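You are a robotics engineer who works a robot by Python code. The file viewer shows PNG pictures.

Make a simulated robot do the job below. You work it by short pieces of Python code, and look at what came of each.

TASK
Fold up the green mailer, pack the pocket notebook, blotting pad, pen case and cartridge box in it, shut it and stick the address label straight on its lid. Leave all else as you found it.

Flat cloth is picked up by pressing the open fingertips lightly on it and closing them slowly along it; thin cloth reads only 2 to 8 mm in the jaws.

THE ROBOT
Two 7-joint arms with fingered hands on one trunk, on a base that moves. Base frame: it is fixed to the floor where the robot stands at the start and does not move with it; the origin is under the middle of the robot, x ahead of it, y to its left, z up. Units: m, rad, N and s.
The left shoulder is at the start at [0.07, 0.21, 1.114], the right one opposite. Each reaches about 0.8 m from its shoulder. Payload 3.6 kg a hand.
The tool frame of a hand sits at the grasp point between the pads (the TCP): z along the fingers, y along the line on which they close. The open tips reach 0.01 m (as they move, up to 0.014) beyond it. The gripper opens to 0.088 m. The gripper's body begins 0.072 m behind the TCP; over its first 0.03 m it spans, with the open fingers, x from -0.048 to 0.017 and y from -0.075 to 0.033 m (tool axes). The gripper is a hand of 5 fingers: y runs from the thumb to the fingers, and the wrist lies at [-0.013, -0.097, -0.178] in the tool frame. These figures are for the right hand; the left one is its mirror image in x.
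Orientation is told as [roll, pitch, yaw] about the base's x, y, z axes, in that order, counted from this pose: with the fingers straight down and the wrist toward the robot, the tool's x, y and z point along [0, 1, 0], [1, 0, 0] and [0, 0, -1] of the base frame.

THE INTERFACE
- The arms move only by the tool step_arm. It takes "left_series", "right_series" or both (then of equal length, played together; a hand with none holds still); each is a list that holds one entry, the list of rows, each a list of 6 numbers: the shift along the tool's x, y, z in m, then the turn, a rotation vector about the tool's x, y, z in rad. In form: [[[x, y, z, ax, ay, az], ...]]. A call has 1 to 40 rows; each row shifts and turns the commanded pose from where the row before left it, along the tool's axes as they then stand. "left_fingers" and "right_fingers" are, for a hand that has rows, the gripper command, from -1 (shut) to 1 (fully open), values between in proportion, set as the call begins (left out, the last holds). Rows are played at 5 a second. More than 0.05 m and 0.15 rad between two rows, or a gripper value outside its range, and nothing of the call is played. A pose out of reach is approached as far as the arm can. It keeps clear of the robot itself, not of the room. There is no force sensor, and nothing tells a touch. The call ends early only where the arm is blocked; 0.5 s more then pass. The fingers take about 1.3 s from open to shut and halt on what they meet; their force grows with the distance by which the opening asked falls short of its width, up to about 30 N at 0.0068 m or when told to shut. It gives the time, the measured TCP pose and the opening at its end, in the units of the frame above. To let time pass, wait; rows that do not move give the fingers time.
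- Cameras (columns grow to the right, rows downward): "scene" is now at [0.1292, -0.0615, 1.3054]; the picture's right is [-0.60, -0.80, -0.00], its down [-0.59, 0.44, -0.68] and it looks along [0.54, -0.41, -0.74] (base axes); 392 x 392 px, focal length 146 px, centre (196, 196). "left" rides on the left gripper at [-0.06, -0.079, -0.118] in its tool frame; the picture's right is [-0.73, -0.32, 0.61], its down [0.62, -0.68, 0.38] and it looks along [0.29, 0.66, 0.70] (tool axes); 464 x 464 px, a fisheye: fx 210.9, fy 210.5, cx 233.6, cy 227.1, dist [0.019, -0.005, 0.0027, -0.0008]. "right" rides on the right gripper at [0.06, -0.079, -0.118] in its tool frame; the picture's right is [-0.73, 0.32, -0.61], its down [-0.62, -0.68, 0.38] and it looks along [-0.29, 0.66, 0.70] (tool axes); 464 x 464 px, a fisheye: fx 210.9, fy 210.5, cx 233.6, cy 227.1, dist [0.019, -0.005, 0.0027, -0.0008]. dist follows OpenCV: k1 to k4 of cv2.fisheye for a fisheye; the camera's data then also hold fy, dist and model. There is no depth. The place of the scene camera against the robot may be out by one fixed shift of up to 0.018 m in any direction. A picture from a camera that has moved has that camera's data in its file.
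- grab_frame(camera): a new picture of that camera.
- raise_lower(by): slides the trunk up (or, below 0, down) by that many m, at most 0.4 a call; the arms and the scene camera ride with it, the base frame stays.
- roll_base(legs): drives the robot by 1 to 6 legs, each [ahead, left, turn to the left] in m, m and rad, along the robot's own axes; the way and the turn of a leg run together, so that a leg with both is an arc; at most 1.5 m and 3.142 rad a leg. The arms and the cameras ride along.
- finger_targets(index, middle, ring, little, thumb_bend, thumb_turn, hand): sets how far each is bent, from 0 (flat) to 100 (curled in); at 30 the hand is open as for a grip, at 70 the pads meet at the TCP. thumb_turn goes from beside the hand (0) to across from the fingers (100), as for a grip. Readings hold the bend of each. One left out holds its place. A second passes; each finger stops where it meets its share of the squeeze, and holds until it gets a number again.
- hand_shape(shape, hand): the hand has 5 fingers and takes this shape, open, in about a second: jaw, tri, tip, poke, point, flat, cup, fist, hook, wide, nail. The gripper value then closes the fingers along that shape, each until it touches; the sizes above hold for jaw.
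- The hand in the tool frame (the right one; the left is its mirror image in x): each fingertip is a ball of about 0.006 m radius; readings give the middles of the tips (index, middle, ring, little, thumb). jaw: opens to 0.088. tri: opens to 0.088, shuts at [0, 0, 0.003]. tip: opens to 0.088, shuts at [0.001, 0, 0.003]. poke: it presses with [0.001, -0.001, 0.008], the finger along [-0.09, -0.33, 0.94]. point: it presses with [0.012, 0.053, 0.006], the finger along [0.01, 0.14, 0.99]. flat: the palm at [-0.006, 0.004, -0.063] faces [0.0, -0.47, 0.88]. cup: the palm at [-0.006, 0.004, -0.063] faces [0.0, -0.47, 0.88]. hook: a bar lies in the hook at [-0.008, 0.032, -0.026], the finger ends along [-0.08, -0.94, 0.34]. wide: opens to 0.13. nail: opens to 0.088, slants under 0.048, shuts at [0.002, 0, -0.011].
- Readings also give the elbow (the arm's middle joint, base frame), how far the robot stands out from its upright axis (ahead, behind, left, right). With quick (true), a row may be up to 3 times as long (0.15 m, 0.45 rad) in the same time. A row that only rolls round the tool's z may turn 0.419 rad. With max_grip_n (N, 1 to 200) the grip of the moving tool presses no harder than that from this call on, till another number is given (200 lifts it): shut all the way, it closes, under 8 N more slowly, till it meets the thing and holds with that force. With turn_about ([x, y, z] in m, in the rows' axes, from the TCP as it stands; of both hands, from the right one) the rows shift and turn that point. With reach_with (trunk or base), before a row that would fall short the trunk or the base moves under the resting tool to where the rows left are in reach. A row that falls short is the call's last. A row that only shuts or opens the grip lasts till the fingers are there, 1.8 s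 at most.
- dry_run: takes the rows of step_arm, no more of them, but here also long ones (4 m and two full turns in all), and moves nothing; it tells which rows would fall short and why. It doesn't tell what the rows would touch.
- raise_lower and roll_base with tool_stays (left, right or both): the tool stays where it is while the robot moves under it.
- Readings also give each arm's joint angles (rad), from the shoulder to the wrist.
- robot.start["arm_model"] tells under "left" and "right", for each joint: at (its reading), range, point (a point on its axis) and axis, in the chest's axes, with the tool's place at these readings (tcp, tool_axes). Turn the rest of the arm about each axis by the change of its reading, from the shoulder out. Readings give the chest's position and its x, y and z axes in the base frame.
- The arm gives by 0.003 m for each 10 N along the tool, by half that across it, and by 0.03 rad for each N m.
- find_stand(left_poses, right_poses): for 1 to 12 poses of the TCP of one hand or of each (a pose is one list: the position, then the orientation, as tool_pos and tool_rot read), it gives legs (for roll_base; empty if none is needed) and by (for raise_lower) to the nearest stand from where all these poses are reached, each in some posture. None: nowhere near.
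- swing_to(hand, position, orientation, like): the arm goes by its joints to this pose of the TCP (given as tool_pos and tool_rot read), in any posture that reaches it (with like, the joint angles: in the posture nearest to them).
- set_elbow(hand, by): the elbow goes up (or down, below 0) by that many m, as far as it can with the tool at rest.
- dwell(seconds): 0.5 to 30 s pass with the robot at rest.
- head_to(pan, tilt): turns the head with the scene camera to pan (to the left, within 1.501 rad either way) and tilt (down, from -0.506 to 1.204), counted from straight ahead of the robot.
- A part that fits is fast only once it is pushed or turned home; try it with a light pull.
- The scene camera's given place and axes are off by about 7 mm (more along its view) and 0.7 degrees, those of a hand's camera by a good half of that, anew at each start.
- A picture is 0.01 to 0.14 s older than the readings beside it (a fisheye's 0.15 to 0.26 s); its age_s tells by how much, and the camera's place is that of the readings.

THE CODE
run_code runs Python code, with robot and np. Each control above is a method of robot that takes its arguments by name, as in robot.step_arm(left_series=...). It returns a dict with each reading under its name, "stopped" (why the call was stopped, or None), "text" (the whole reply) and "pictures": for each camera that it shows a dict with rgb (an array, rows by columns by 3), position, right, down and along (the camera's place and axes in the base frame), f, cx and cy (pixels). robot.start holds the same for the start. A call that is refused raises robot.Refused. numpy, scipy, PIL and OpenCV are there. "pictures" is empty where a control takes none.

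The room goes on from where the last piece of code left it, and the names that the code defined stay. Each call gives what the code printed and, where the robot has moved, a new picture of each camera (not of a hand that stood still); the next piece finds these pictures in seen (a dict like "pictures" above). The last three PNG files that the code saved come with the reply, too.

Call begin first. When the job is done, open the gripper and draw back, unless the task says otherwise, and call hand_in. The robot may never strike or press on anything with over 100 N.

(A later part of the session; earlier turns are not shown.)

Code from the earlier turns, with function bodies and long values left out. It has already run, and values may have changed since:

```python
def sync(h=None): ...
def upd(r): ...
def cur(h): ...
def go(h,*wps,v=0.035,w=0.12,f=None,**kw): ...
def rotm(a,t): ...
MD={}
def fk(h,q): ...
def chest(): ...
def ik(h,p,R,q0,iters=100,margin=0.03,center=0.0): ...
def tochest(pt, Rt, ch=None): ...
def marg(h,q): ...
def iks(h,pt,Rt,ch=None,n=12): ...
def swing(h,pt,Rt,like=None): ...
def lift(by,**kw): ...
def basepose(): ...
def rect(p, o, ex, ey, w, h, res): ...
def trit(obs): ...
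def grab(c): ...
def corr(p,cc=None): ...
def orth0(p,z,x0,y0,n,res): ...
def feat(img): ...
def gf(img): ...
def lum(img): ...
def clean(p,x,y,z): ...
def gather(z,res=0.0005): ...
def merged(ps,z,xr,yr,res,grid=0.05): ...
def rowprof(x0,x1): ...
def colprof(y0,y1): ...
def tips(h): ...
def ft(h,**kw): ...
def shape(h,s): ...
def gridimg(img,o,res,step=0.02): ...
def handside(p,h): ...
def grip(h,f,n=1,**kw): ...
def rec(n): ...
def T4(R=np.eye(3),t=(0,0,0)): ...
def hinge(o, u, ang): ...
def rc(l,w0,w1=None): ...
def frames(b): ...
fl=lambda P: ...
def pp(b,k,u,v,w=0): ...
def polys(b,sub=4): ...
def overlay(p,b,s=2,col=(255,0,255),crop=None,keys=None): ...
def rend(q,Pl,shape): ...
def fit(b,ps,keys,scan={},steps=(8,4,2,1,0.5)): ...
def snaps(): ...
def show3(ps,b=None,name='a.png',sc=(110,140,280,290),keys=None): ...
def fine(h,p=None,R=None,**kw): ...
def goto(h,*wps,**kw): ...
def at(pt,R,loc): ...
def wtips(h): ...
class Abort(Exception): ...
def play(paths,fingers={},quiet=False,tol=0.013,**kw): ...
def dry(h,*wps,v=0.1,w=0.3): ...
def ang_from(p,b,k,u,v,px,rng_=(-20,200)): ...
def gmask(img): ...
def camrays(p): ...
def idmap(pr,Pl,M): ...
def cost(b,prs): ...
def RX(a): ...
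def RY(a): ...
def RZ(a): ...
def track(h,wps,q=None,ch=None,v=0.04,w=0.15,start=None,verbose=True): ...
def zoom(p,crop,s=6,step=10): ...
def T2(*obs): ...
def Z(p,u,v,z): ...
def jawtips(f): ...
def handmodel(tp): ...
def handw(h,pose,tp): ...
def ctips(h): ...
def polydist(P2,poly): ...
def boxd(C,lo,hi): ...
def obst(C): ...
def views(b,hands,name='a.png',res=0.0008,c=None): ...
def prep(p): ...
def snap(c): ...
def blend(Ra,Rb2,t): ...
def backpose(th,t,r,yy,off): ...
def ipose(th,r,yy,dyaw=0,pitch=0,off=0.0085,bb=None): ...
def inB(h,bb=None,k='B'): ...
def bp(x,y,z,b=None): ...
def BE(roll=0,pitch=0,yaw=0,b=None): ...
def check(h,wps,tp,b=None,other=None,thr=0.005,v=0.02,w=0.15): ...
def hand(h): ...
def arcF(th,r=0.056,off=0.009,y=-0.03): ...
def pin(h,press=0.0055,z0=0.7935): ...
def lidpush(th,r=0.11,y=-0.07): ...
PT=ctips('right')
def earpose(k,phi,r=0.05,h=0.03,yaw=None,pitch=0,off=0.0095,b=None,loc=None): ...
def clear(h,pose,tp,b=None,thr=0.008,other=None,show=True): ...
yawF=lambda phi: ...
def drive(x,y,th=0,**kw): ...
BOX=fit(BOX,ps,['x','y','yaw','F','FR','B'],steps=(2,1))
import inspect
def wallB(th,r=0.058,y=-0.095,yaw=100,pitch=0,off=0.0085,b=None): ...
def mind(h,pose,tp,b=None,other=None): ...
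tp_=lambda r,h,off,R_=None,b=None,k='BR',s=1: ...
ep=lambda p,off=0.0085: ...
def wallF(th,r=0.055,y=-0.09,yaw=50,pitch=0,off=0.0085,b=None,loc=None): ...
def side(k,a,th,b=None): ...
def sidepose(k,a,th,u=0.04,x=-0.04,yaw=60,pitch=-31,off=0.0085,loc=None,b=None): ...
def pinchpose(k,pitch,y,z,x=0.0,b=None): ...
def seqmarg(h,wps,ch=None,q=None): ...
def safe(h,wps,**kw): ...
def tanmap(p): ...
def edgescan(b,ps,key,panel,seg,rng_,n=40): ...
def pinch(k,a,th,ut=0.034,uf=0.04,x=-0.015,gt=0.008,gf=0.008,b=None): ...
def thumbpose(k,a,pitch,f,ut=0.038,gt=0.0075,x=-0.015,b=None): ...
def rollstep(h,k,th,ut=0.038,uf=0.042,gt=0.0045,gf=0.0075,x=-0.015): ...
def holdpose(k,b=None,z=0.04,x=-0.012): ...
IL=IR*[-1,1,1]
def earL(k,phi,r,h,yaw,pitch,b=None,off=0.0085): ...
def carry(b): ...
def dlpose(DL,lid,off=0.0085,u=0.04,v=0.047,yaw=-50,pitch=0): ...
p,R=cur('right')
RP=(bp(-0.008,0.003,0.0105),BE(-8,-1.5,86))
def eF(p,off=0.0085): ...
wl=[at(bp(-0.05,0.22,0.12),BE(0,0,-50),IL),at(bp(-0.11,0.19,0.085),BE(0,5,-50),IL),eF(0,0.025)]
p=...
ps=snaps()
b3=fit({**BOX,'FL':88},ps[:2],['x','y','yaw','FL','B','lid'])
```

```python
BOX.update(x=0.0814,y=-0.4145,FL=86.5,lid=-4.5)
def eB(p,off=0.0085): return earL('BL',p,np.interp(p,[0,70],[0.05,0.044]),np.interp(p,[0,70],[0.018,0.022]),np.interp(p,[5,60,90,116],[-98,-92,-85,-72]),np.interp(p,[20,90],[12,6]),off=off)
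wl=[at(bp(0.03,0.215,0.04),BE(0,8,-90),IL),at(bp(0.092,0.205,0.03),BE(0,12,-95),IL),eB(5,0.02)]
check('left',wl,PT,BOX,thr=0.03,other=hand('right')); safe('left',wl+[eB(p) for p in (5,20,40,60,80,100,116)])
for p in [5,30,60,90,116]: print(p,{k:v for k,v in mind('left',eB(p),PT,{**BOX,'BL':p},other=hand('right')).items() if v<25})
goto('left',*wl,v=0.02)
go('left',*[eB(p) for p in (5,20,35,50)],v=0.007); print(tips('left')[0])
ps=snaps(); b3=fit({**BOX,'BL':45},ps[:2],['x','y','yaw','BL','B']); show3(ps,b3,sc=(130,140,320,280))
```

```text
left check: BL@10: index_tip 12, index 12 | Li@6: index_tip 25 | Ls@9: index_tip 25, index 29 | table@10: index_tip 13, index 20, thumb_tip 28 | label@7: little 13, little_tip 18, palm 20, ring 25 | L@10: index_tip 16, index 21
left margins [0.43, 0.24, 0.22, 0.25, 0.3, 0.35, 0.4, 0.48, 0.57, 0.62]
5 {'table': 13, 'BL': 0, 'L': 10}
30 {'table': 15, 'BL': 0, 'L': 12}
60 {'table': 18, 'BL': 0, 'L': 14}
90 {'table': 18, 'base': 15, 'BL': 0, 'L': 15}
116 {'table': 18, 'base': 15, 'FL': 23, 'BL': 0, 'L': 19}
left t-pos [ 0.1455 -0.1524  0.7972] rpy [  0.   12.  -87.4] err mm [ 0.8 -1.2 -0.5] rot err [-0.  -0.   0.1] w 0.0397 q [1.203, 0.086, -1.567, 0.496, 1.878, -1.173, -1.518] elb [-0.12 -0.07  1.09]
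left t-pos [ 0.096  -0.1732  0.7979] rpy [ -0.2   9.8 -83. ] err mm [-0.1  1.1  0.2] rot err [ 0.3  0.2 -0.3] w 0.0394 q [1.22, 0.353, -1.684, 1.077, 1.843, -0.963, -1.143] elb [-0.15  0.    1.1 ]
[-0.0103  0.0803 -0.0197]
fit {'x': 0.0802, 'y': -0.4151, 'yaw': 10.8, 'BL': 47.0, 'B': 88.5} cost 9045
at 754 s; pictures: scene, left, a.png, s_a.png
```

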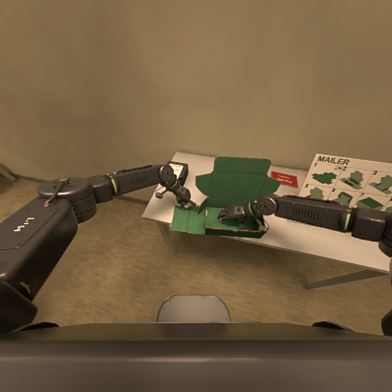

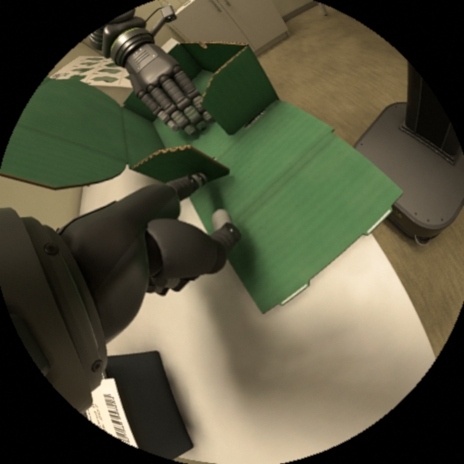

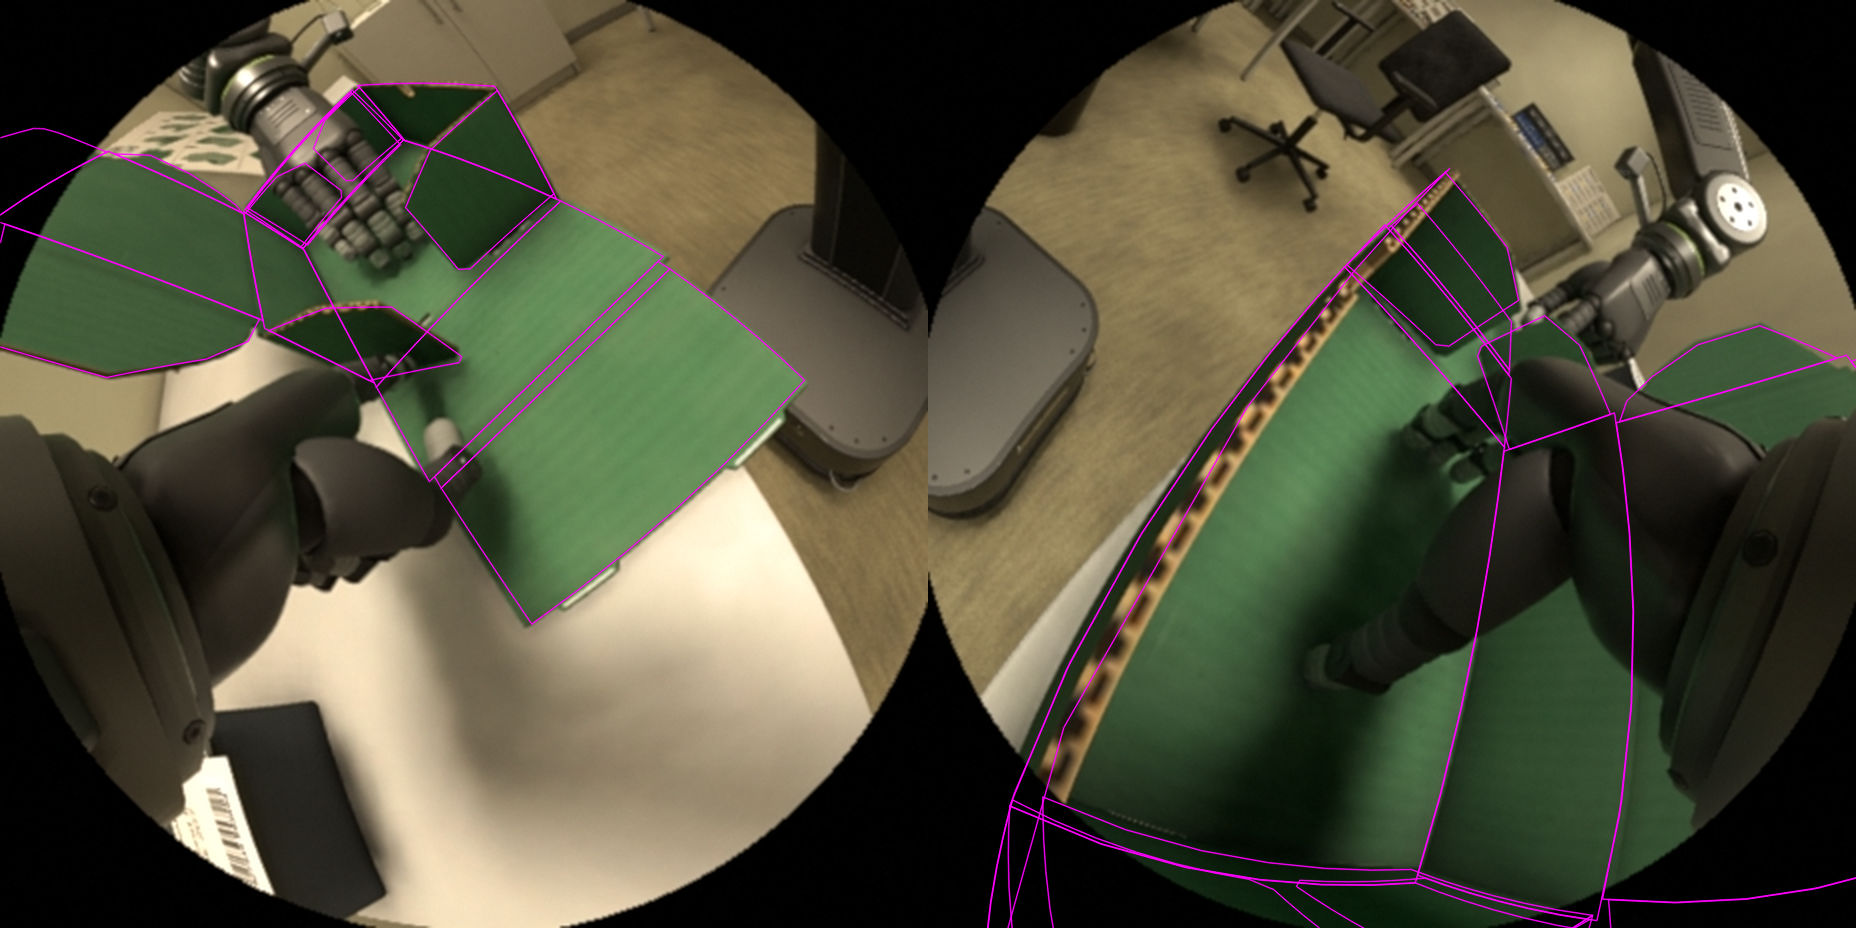

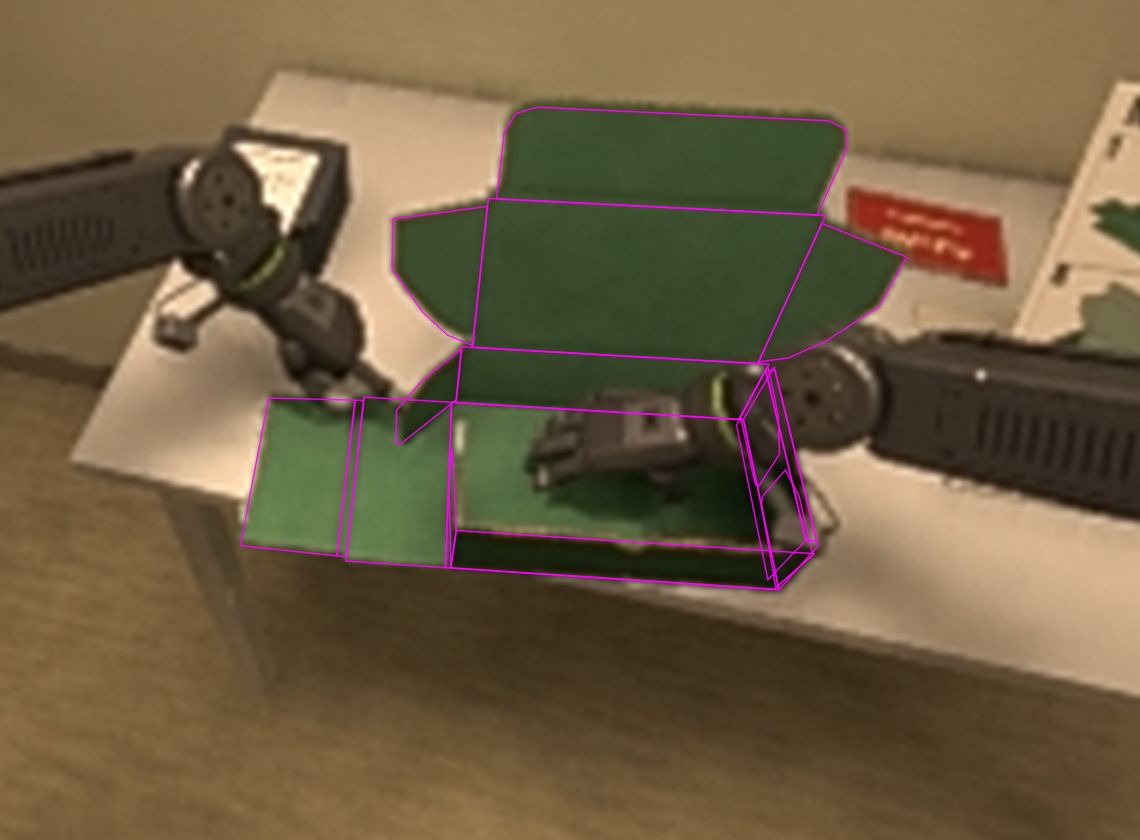

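```python
go('left',*[eB(p) for p in (65,80,92,104,114)],v=0.006); print(tips('left')[0])
upd(robot.dwell(seconds=7))
go('left',eB(102),eB(86),at(bp(0.028,0.18,0.04),BE(0,5,-85),IL),v=0.008)
upd(robot.dwell(seconds=1))
ps=snaps(); b3=fit({**BOX,'BL':88},ps[:2],['x','y','yaw','BL','FL','B','lid']); show3(ps,b3,sc=(130,140,320,280))
print(edgescan(b3,ps,'F','F',[(0.0735,-0.11),(0.0735,0.11)],np.arange(76,100,0.5)))
```

```text
left t-pos [ 0.0617 -0.2277  0.7928] rpy [  0.2   5.8 -62.8] err mm [-0.7  0.1 -1.5] rot err [-0.  -0.3 -0.3] w 0.0429 q [1.251, 0.431, -1.824, 1.436, 1.524, -0.641, -0.393] elb [-0.16  0.02  1.1 ]
[-0.0014  0.082  -0.0218]
left t-pos [ 0.0652 -0.1517  0.8084] rpy [  0.3   4.9 -75. ] err mm [ 0.9 -0.7 -1.4] rot err [ 0.  -0.3 -0.5] w 0.0401 q [1.211, 0.562, -1.681, 1.34, 1.817, -0.836, -0.988] elb [-0.19  0.05  1.1 ]
fit {'x': 0.0805, 'y': -0.4169, 'yaw': 10.5, 'BL': 98.5, 'FL': 89.0, 'B': 88.5, 'lid': -4.5} cost 7681
[(86.0, 0.049, -0.045), (84.5, 0.145, 0.037), (87.0, 0.182, -0.036)]
at 772 s; pictures: scene, left, a.png, s_a.png
```

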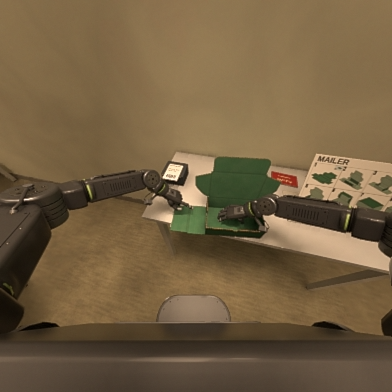

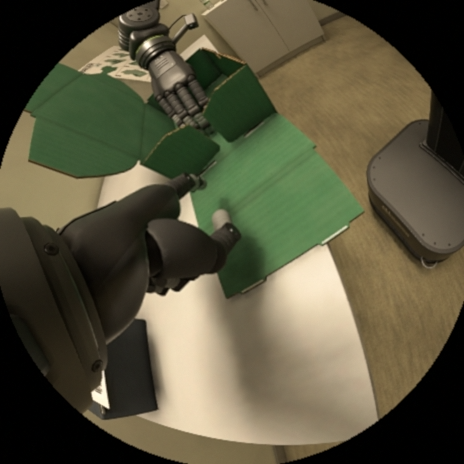

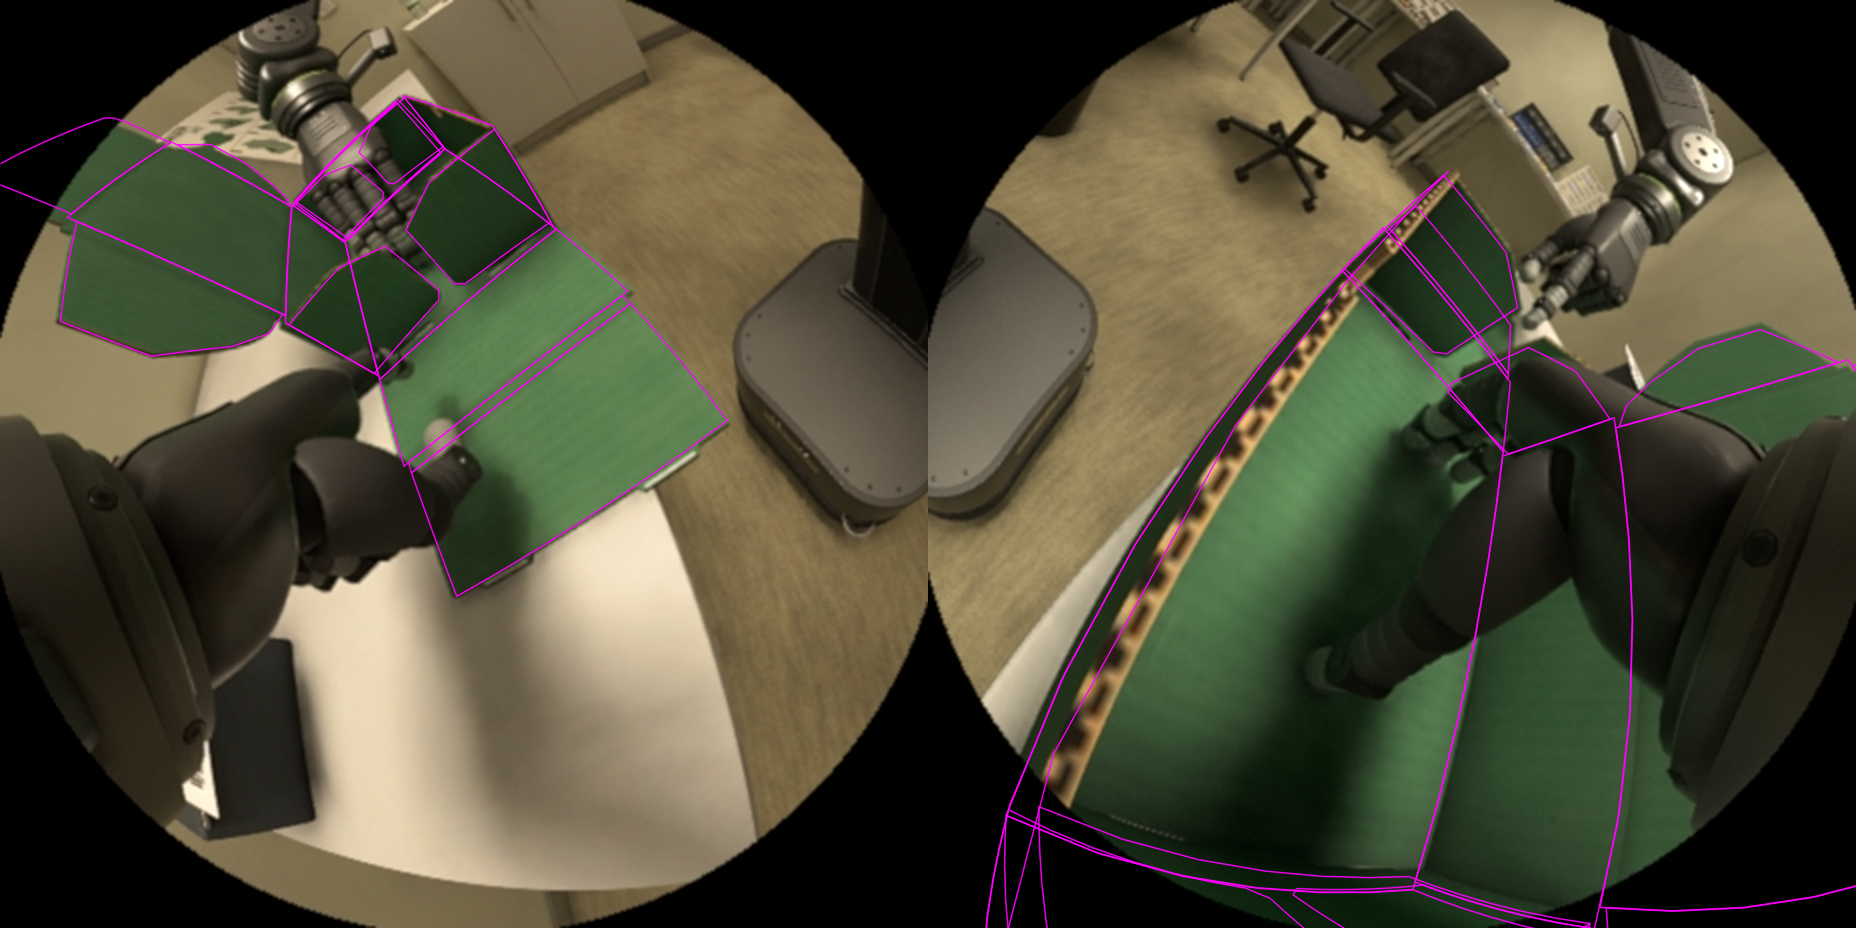

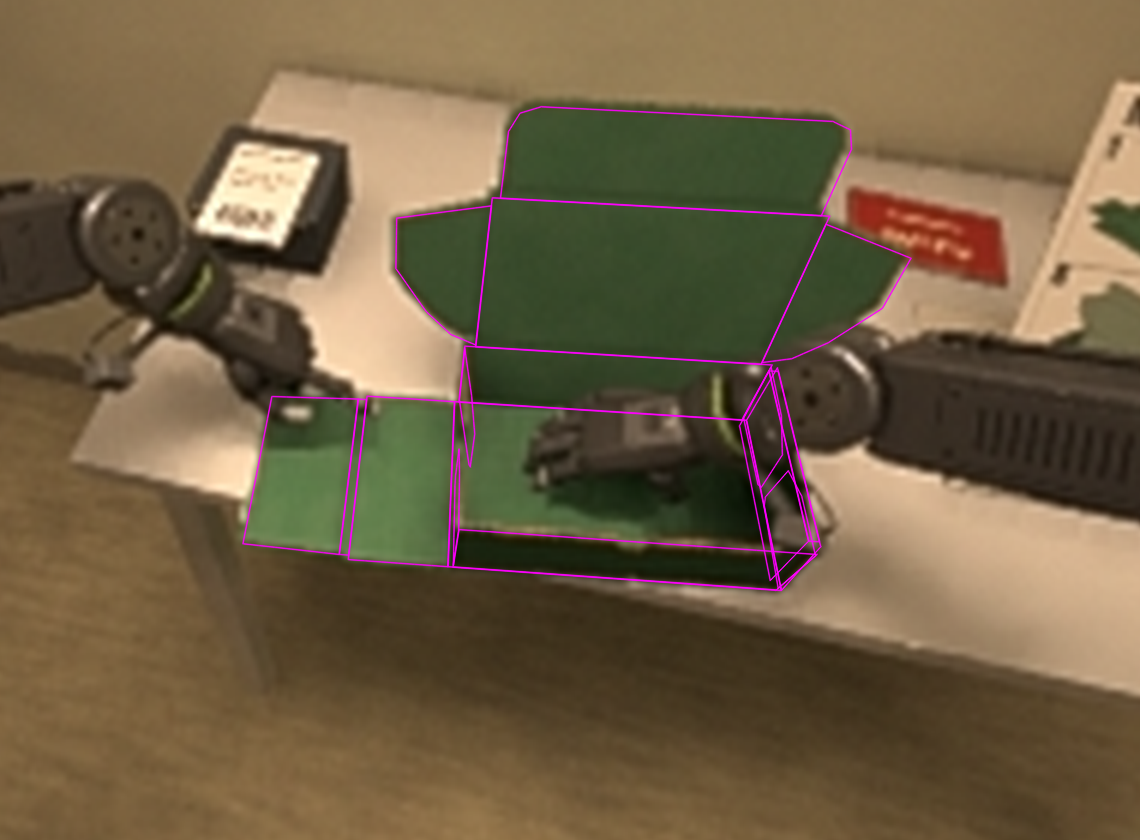

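```python
BOX.update(x=0.0815,y=-0.4155,BL=99,FL=88,F=86)
for yaw,pitch in ((-85,45),(-60,40),(-40,35),(-30,25)):
    w=earL('BL',88,0.05,0.055,yaw,pitch,off=-0.008); w2=earL('BL',112,0.05,0.055,yaw,pitch,off=-0.008)
    print(yaw,pitch,{k:v for k,v in mind('left',w,PT,{**BOX,'BL':88},other=hand('right')).items() if v<20},{k:v for k,v in mind('left',w2,PT,BOX,other=hand('right')).items() if v<20},seqmarg('left',[w2,w]))
```

```text
-85 45 {'BL': 0, 'lid': 6, 'T': 13, 'DL': 1} {'BL': 11, 'lid': -9, 'T': 0, 'DL': -6} [0.08, 0.12]
-60 40 {'BL': 0, 'DL': 18} {'BL': 11, 'lid': 13, 'DL': 8} [0.15, 0.18]
-40 35 {'BL': -1} {'BL': 10} [0.2, 0.25]
-30 25 {'FL': 12, 'BL': -2} {'FL': 12, 'BL': 9} [0.25, 0.3]
at 772 s; pictures: none, as the robot has not moved
```

```python
eo=lambda p,h=0.055: earL('BL',p,0.05,h,-40,33,off=-0.008)
wl=[at(bp(0.01,0.19,0.10),BE(0,15,-65),IL),eo(105,0.10),eo(114,0.09),eo(114)]
check('left',wl,PT,BOX,thr=0.012,other=hand('right')); safe('left',wl+[eo(86)])
goto('left',*wl,v=0.02); go('left',eo(100),eo(86),v=0.004); print(inB('left',{**BOX,'BL':90},'BL')[0]); upd(robot.dwell(seconds=1))
go('left',eo(105),eo(105,0.10),wl[0],v=0.015)
ps=snaps(); b3=fit({**BOX,'BL':88},ps[:2],['x','y','yaw','BL','FL','B','lid']); show3(ps,b3,sc=(130,140,320,280))
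```

```text
left check: BL@13: index 11
left margins [0.47, 0.17, 0.21, 0.26, 0.27]
left t-pos [ 0.0328 -0.2751  0.8638] rpy [  0.2  33.  -29.5] err mm [-1.   0.6 -1.8] rot err [ 0.2 -0.1 -0.1] w 0.0401 q [1.457, 0.152, -1.874, 1.436, 1.454, -1.18, 0.553] elb [-0.11 -0.05  1.16]
left t-pos [ 0.0203 -0.2541  0.8642] rpy [  0.5  32.9 -29.5] err mm [-1.4  0.2 -1.6] rot err [ 0.3 -0.3 -0.3] w 0.0401 q [1.466, 0.23, -1.883, 1.527, 1.431, -1.175, 0.569] elb [-0.12 -0.03  1.17]
[ 0.0511 -0.0542  0.0044]
left t-pos [ 0.016  -0.1537  0.8818] rpy [ -0.1  15.  -54.8] err mm [-1.2  0.1 -2.3] rot err [-0.   0.1 -0.3] w 0.0401 q [1.499, 0.684, -1.873, 1.799, 1.463, -0.862, -0.082] elb [-0.2   0.09  1.17]
fit {'x': 0.0818, 'y': -0.4143, 'yaw': 10.95, 'BL': 86.0, 'FL': 90.0, 'B': 88.5, 'lid': -4.5} cost 7639
at 786 s; pictures: scene, left, a.png, s_a.png
```

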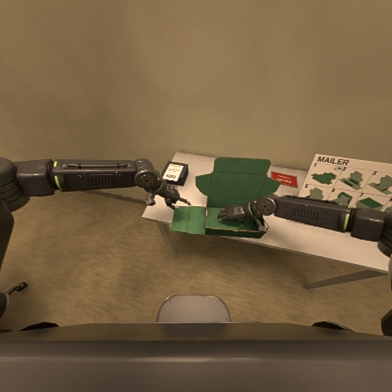

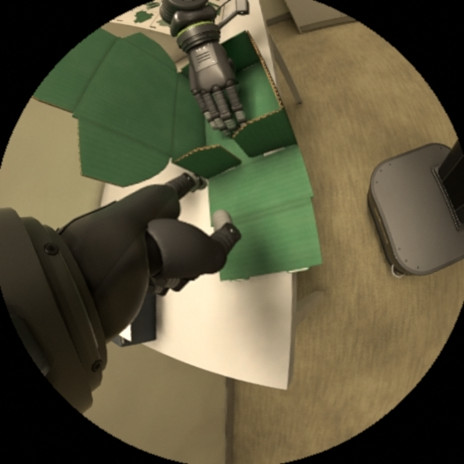

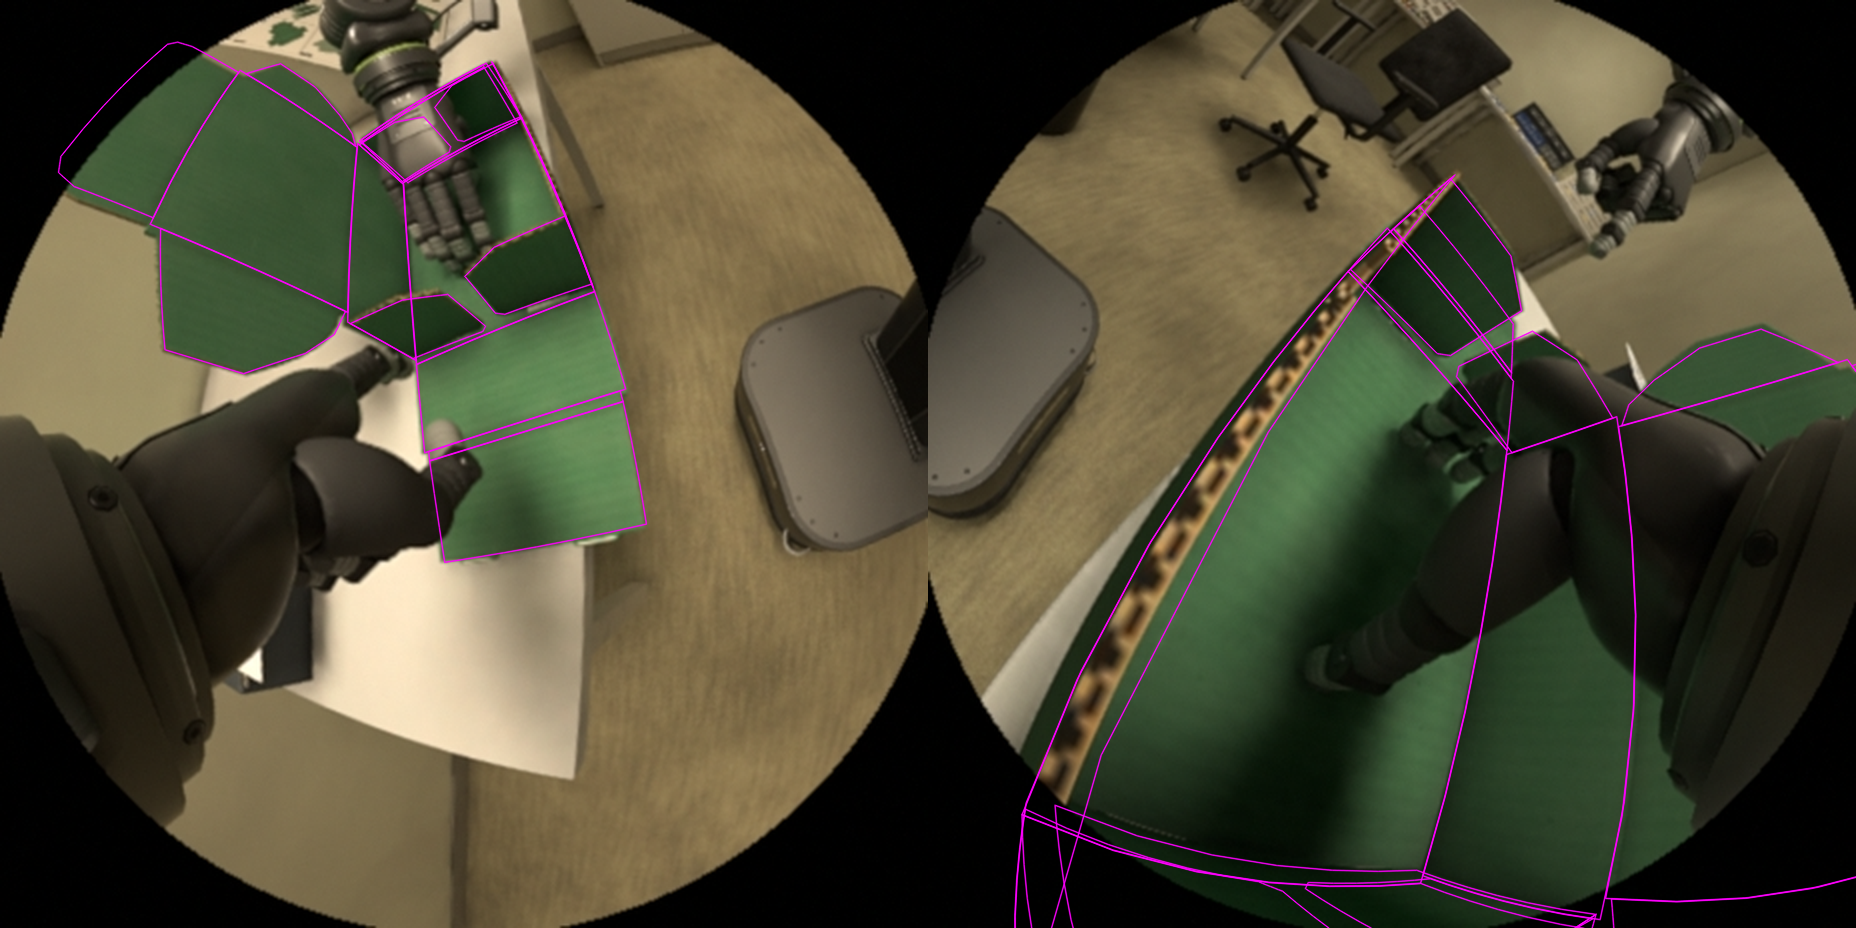

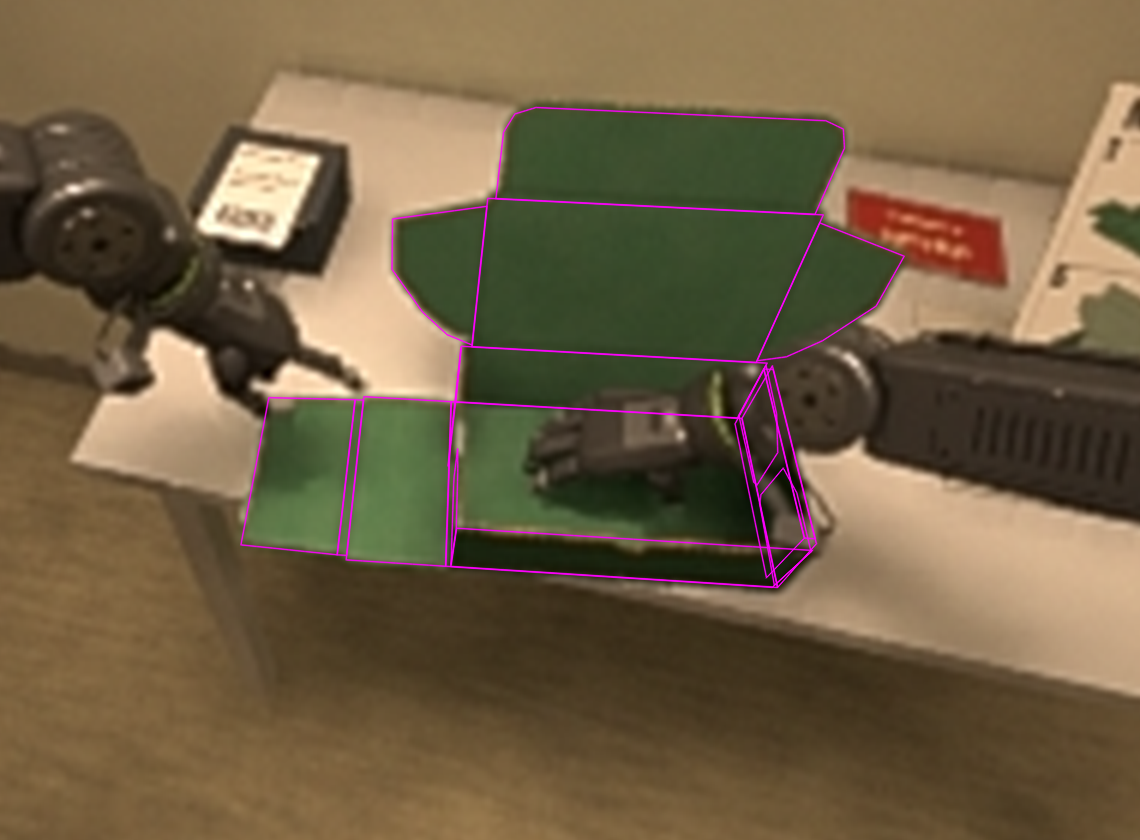

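```python
BOX.update(x=0.0815,y=-0.4147,yaw=10.7,BL=86,FL=88,F=86)
sync(); p,R=cur('right'); go('right',(p+[0,0,0.015],R),v=0.008,quiet=True)
RP=(bp(-0.007,-0.027,0.0105),BE(-8,-1.5,86))
for th in (90,120): clear('right',RP,jawtips(0.7),side('L',90,th),thr=0.015)
goto('right',(RP[0]+[0,0,0.015],RP[1]),v=0.012,f=0.7); pin('right',press=0.009)
u0=at(bp(-0.11,0.268,0.04),BE(0,-25,-52),IL); u1=at(bp(-0.105,0.278,-0.026),BE(0,-40,-50),IL); u2=sidepose('L',0,0,pitch=-40,yaw=50,x=-0.053,u=0.045,off=0.026)
wl=[at(bp(-0.06,0.23,0.08),BE(0,-5,-60),IL),u0,u1,u2]
seqL=[(0,0,-40,50,-0.053,0.045),(12,8,-35,54,-0.050,0.044),(25,14,-27,60,-0.044,0.042),(40,14,-18,66,-0.038,0.04),(55,14,-10,72,-0.034,0.04),(72,14,-5,76,-0.03,0.04),(90,14,0,80,-0.027,0.04),(90,45,3,82,-0.024,0.04),(90,70,8,84,-0.022,0.04)]
wA=[sidepose('L',a,th,pitch=p,yaw=y,x=x,u=u) for a,th,p,y,x,u in seqL]
check('left',wl,PT,BOX,other=hand('right'),thr=0.02); safe('left',wl+wA); print(u2[0]+u2[1]@IL)
goto('left',*wl,v=0.025)
ps=snaps(); show3(ps,BOX,sc=(130,140,320,280))
```

```text
table: thumb_tip 2, index_tip 3, middle_tip 5, ring_tip 10 | base: thumb_tip -1, index_tip 0, middle_tip 2, ring_tip 7
table: thumb_tip 2, index_tip 3, middle_tip 5, ring_tip 10 | base: thumb_tip -1, index_tip 0, middle_tip 2, ring_tip 7
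right t-pos [ 0.0812 -0.4437  0.8065] rpy [-7.8 -1.3 96.9] err mm [ 1.5 -1.1 -1. ] rot err [-0.2  0.1  0.2] w 0.0745 q [1.096, 1.038, -1.679, 1.721, 1.806, -0.56, -1.112] elb [-0.07 -0.75  1.12]
right pin: cmd 0.7845 meas [ 0.0807 -0.4425  0.7914] tips z [0.7883 0.7899 0.7941 0.8099 0.7894]
left check: Li@18: index 10, index_tip 18 | table@18: index_tip 11, index 16
left margins [0.44, 0.56, 0.81, 0.88, 0.93, 0.91, 0.76, 0.42, 0.12, 0.03, 0.04, 0.03, 0.04]
[-0.016  -0.1841  0.756 ]
left t-pos [-0.0475 -0.1452  0.6886] rpy [  0.5 -40.2 -39.4] err mm [-0.1 -0.2 -1.1] rot err [ 0.1 -0.4  0.2] w 0.0401 q [0.276, 0.738, -1.201, 1.304, 0.311, 0.552, 0.304] elb [-0.37  0.06  0.97]
at 796 s; pictures: scene, right, left, a.png, s_a.png
```

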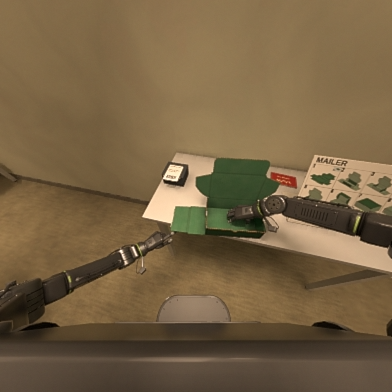

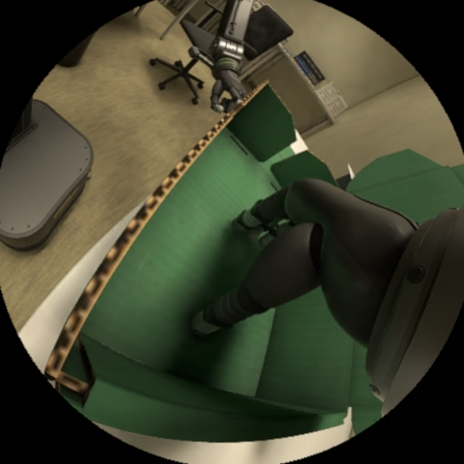

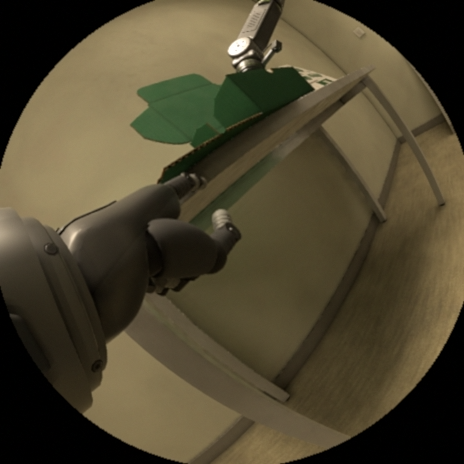

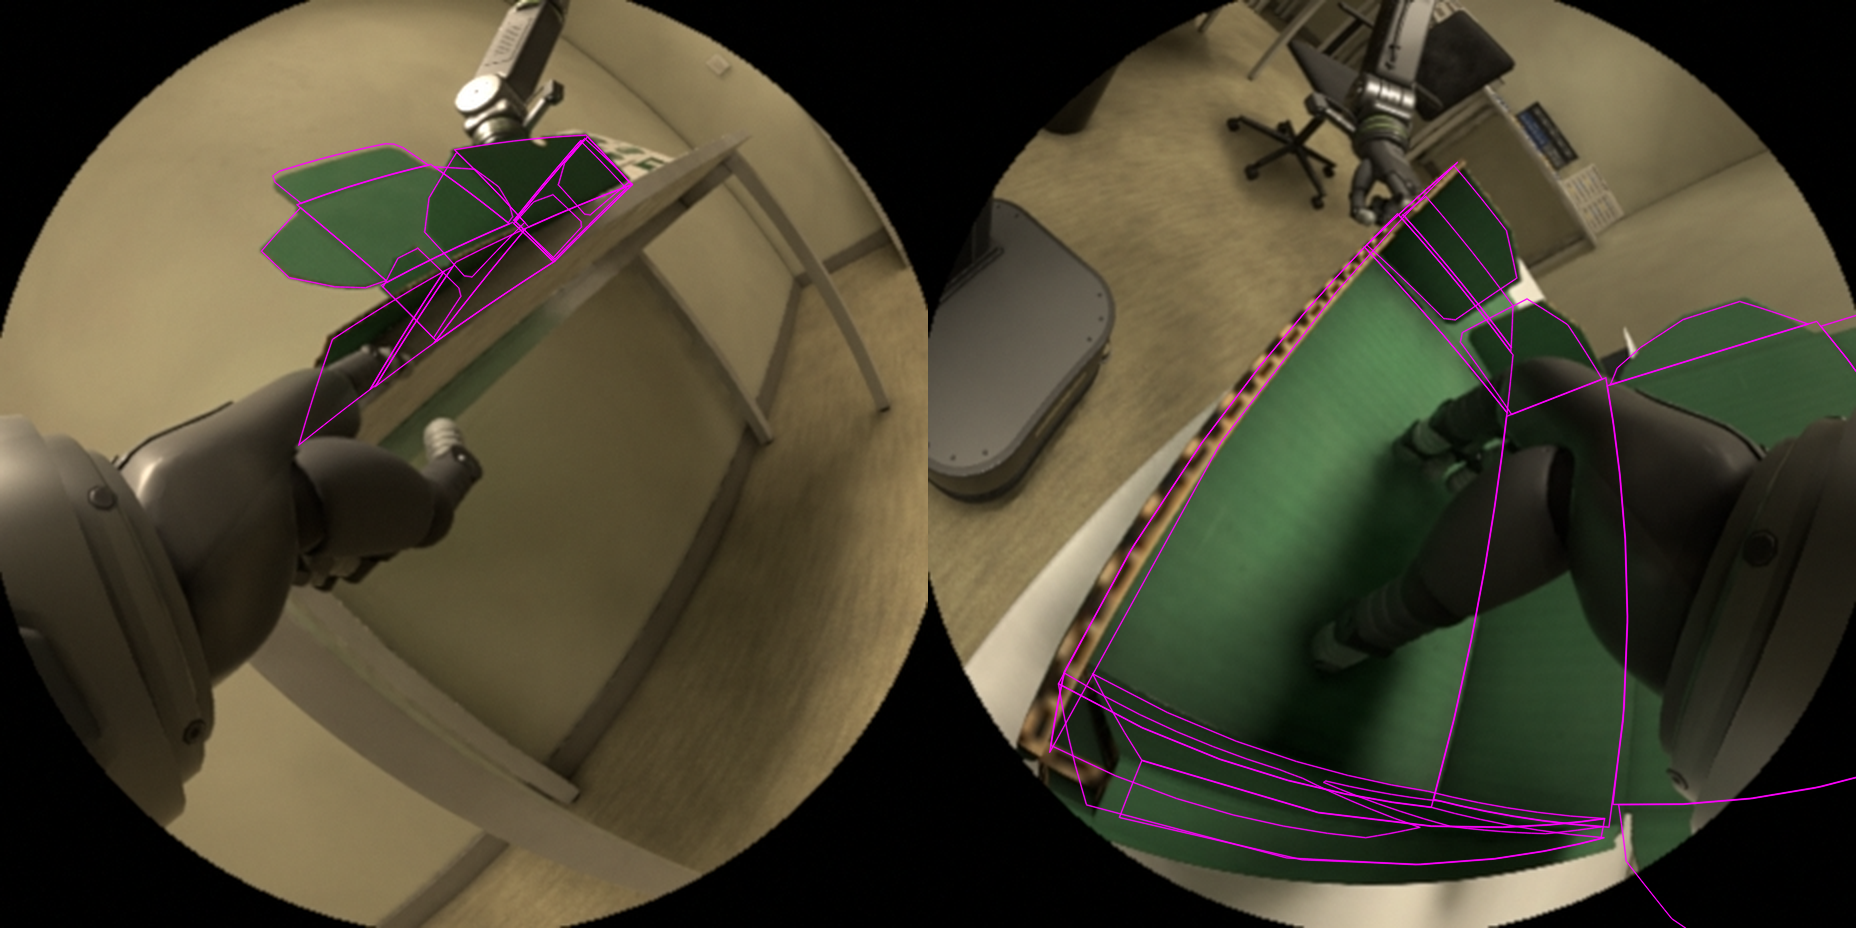

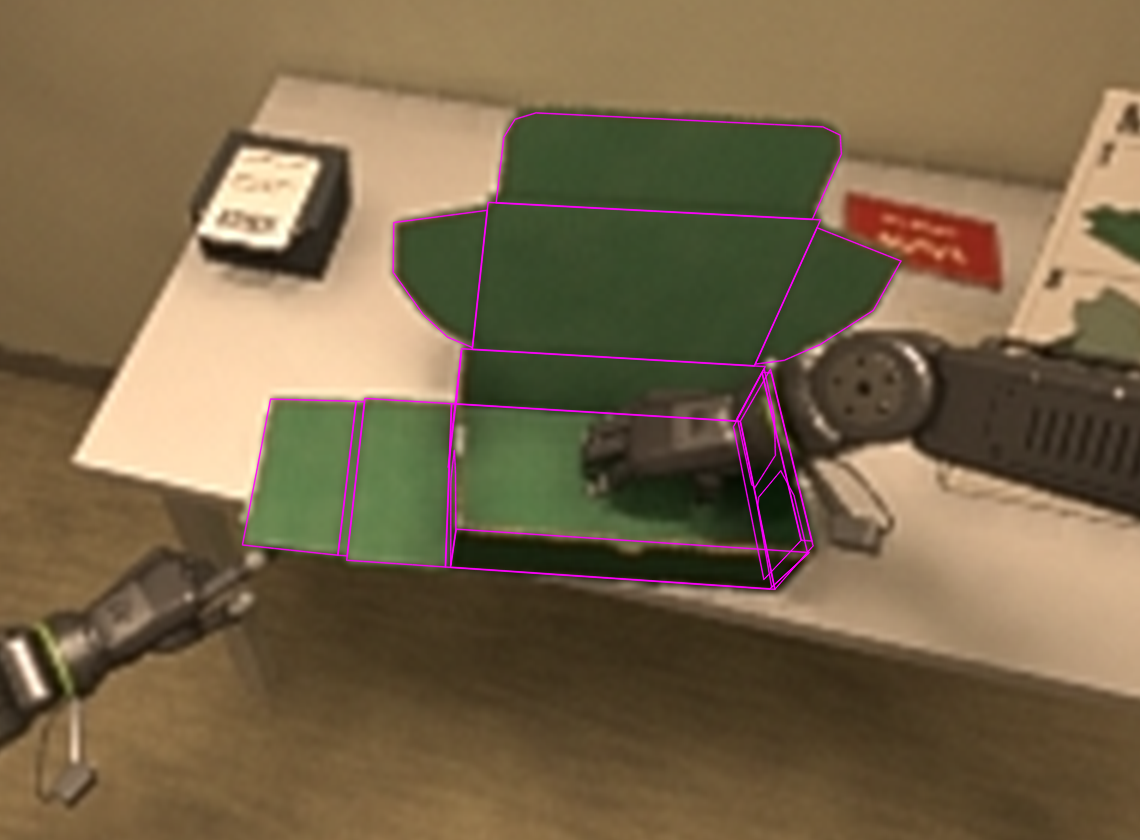

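```python
print(MD['left']['rng'].round(2).tolist())
track('left',wA); dry('left',*wA)
for q0 in ([-0.19,0.6,-0.61,1.5,-0.42,0.45,0.7],[0.0,0.65,-0.85,1.35,-0.15,0.5,0.55]):
    q,ok=ik('left',*tochest(*cur('left')),np.array(q0),center=0.0,iters=100); print('from',q.round(2),ok); track('left',wA,q=q)
```

```text
[[-1.15, 2.97], [-0.4, 2.57], [-2.57, 2.57], [0.03, 2.51], [-2.86, 2.86], [-1.41, 1.41], [-3.0, 3.0]]
0 ok [ 0.27  0.79 -1.19  1.4   0.32  0.49  0.31] margin 0.93
1 ok [ 0.42  0.91 -1.3   1.59  0.27  0.33  0.44] margin 0.92
2 ok [ 0.81  0.99 -1.65  1.75  0.15  0.19  0.73] margin 0.77
3 ok [ 1.34  0.91 -2.14  1.84  0.08  0.1   1.02] margin 0.42
4 ok [ 1.69  0.69 -2.44  1.86  0.09  0.1   1.23] margin 0.12
5 ok [ 1.84  0.49 -2.53  1.85  0.1   0.12  1.38] margin 0.03
6 ok [ 1.9   0.32 -2.53  1.79 -0.21  0.17  1.8 ] margin 0.04
7 ok [ 1.9   0.2  -2.53  1.72 -0.25  0.21  1.9 ] margin 0.03
8 ok [ 1.89  0.11 -2.53  1.64 -0.44  0.27  2.12] margin 0.04
9 rows: ['every row is in reach']
from [ 0.03  0.6  -0.72  1.31 -0.43  0.55  0.8 ] True
0 ok [ 0.02  0.65 -0.72  1.4  -0.43  0.5   0.84] margin 0.91
1 ok [ 0.15  0.82 -0.9   1.59 -0.49  0.36  1.05] margin 0.92
2 ok [ 0.58  0.98 -1.34  1.75 -0.63  0.22  1.41] margin 0.77
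3 ok [ 1.2   0.95 -1.95  1.84 -0.8   0.14  1.83] margin 0.61
4 ok [ 1.6   0.77 -2.3   1.86 -0.83  0.14  2.07] margin 0.27
5 ok [ 1.76  0.58 -2.4   1.85 -0.8   0.17  2.2 ] margin 0.17
6 ok [ 1.83  0.4  -2.42  1.79 -0.76  0.22  2.28] margin 0.15
7 ok [ 1.83  0.29 -2.42  1.72 -0.75  0.26  2.32] margin 0.15
8 ok [ 1.84  0.17 -2.44  1.64 -0.75  0.32  2.37] margin 0.13
from [ 0.11  0.67 -0.89  1.31 -0.16  0.53  0.62] True
0 ok [ 0.1   0.71 -0.89  1.4  -0.15  0.47  0.64] margin 0.94
1 ok [ 0.25  0.87 -1.05  1.59 -0.2   0.33  0.82] margin 0.92
2 ok [ 0.68  0.99 -1.48  1.75 -0.32  0.19  1.14] margin 0.77
3 ok [ 1.28  0.93 -2.05  1.84 -0.42  0.11  1.49] margin 0.51
4 ok [ 1.65  0.73 -2.38  1.86 -0.4   0.11  1.69] margin 0.19
5 ok [ 1.81  0.53 -2.47  1.85 -0.36  0.13  1.81] margin 0.09
6 ok [ 1.88  0.33 -2.51  1.79 -0.33  0.18  1.91] margin 0.06
7 ok [ 1.89  0.22 -2.52  1.72 -0.33  0.21  1.97] margin 0.05
8 ok [ 1.89  0.11 -2.53  1.64 -0.43  0.27  2.12] margin 0.04
at 796 s; pictures: scene
```

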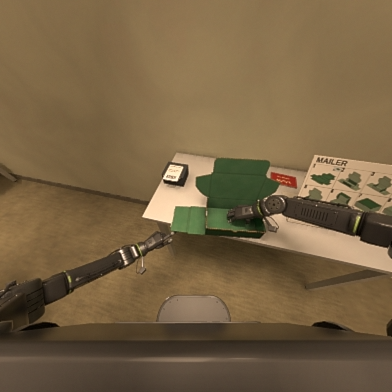

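```python
seqL=[(0,0,-40,50,-0.053,0.045),(12,8,-34,46,-0.050,0.044),(25,14,-22,44,-0.044,0.042),(40,14,-10,48,-0.038,0.04),(55,14,0,58,-0.034,0.04),(72,14,4,70,-0.03,0.04),(90,14,6,78,-0.027,0.04),(90,45,8,82,-0.024,0.04),(90,70,10,84,-0.022,0.04)]
wA=[sidepose('L',a,th,pitch=p,yaw=y,x=x,u=u) for a,th,p,y,x,u in seqL]
for s_,w in zip(seqL,wA): print(s_[:2],{k:v for k,v in mind('left',w,PT,side('L',*s_[:2]),other=hand('right')).items() if v<15})
track('left',wA); dry('left',*wA)
```

```text
(0, 0) {'table': 11, 'Li': -6}
(12, 8) {'Li': -3}
(25, 14) {'Li': -2}
(40, 14) {'Li': -1}
(55, 14) {'Li': 0}
(72, 14) {'Li': 0}
(90, 14) {'Li': 0}
(90, 45) {'Li': 0}
(90, 70) {'Li': 0}
0 ok [ 0.27  0.79 -1.19  1.4   0.32  0.49  0.31] margin 0.93
1 ok [ 0.18  0.88 -1.04  1.7   0.4   0.17  0.23] margin 0.81
2 ok [ 0.19  0.94 -0.95  1.98  0.46 -0.29  0.26] margin 0.53
3 ok [ 0.48  0.95 -1.09  2.1   0.69 -0.65  0.21] margin 0.41
4 ok [ 0.76  0.87 -1.19  2.06  1.   -0.92  0.02] margin 0.45
5 ok [ 0.95  0.74 -1.27  1.94  1.21 -1.04 -0.2 ] margin 0.38
6 ok [ 1.05  0.6  -1.33  1.81  1.31 -1.09 -0.31] margin 0.32
7 ok [ 1.11  0.5  -1.39  1.71  1.34 -1.1  -0.37] margin 0.31
8 ok [ 1.14  0.43 -1.45  1.64  1.36 -1.1  -0.39] margin 0.32
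9 rows: ['every row is in reach']
at 796 s; pictures: scene
```

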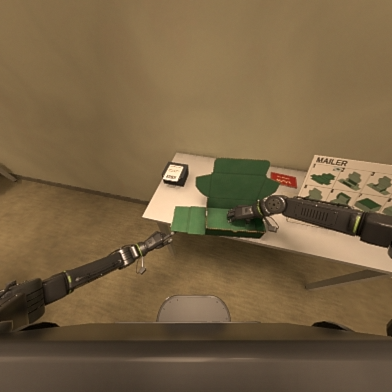

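```python
go('left',*wA[:5],v=0.012); print(tips('left')[0])
ps=snaps(); b3=fit(side('L',53,25),ps,['L','Ls','Li']); show3(ps,b3,sc=(130,140,320,280)); print('tip in Li',inB('left',b3,'Li')[0])
```

```text
left t-pos [-0.0322 -0.1712  0.8633] rpy [  0.1  -0.5 -46.9] err mm [1.3 0.  0.3] rot err [-0.3 -0.4  0.4] w 0.0452 q [0.728, 0.869, -1.154, 2.073, 0.984, -0.932, 0.014] elb [-0.3   0.11  1.05]
[-0.0105  0.085  -0.0265]
fit {'L': 54.0, 'Ls': 14.5, 'Li': 12.5} cost 28152
tip in Li [ 0.0453  0.03   -0.0111]
at 801 s; pictures: scene, left, a.png, s_a.png
```

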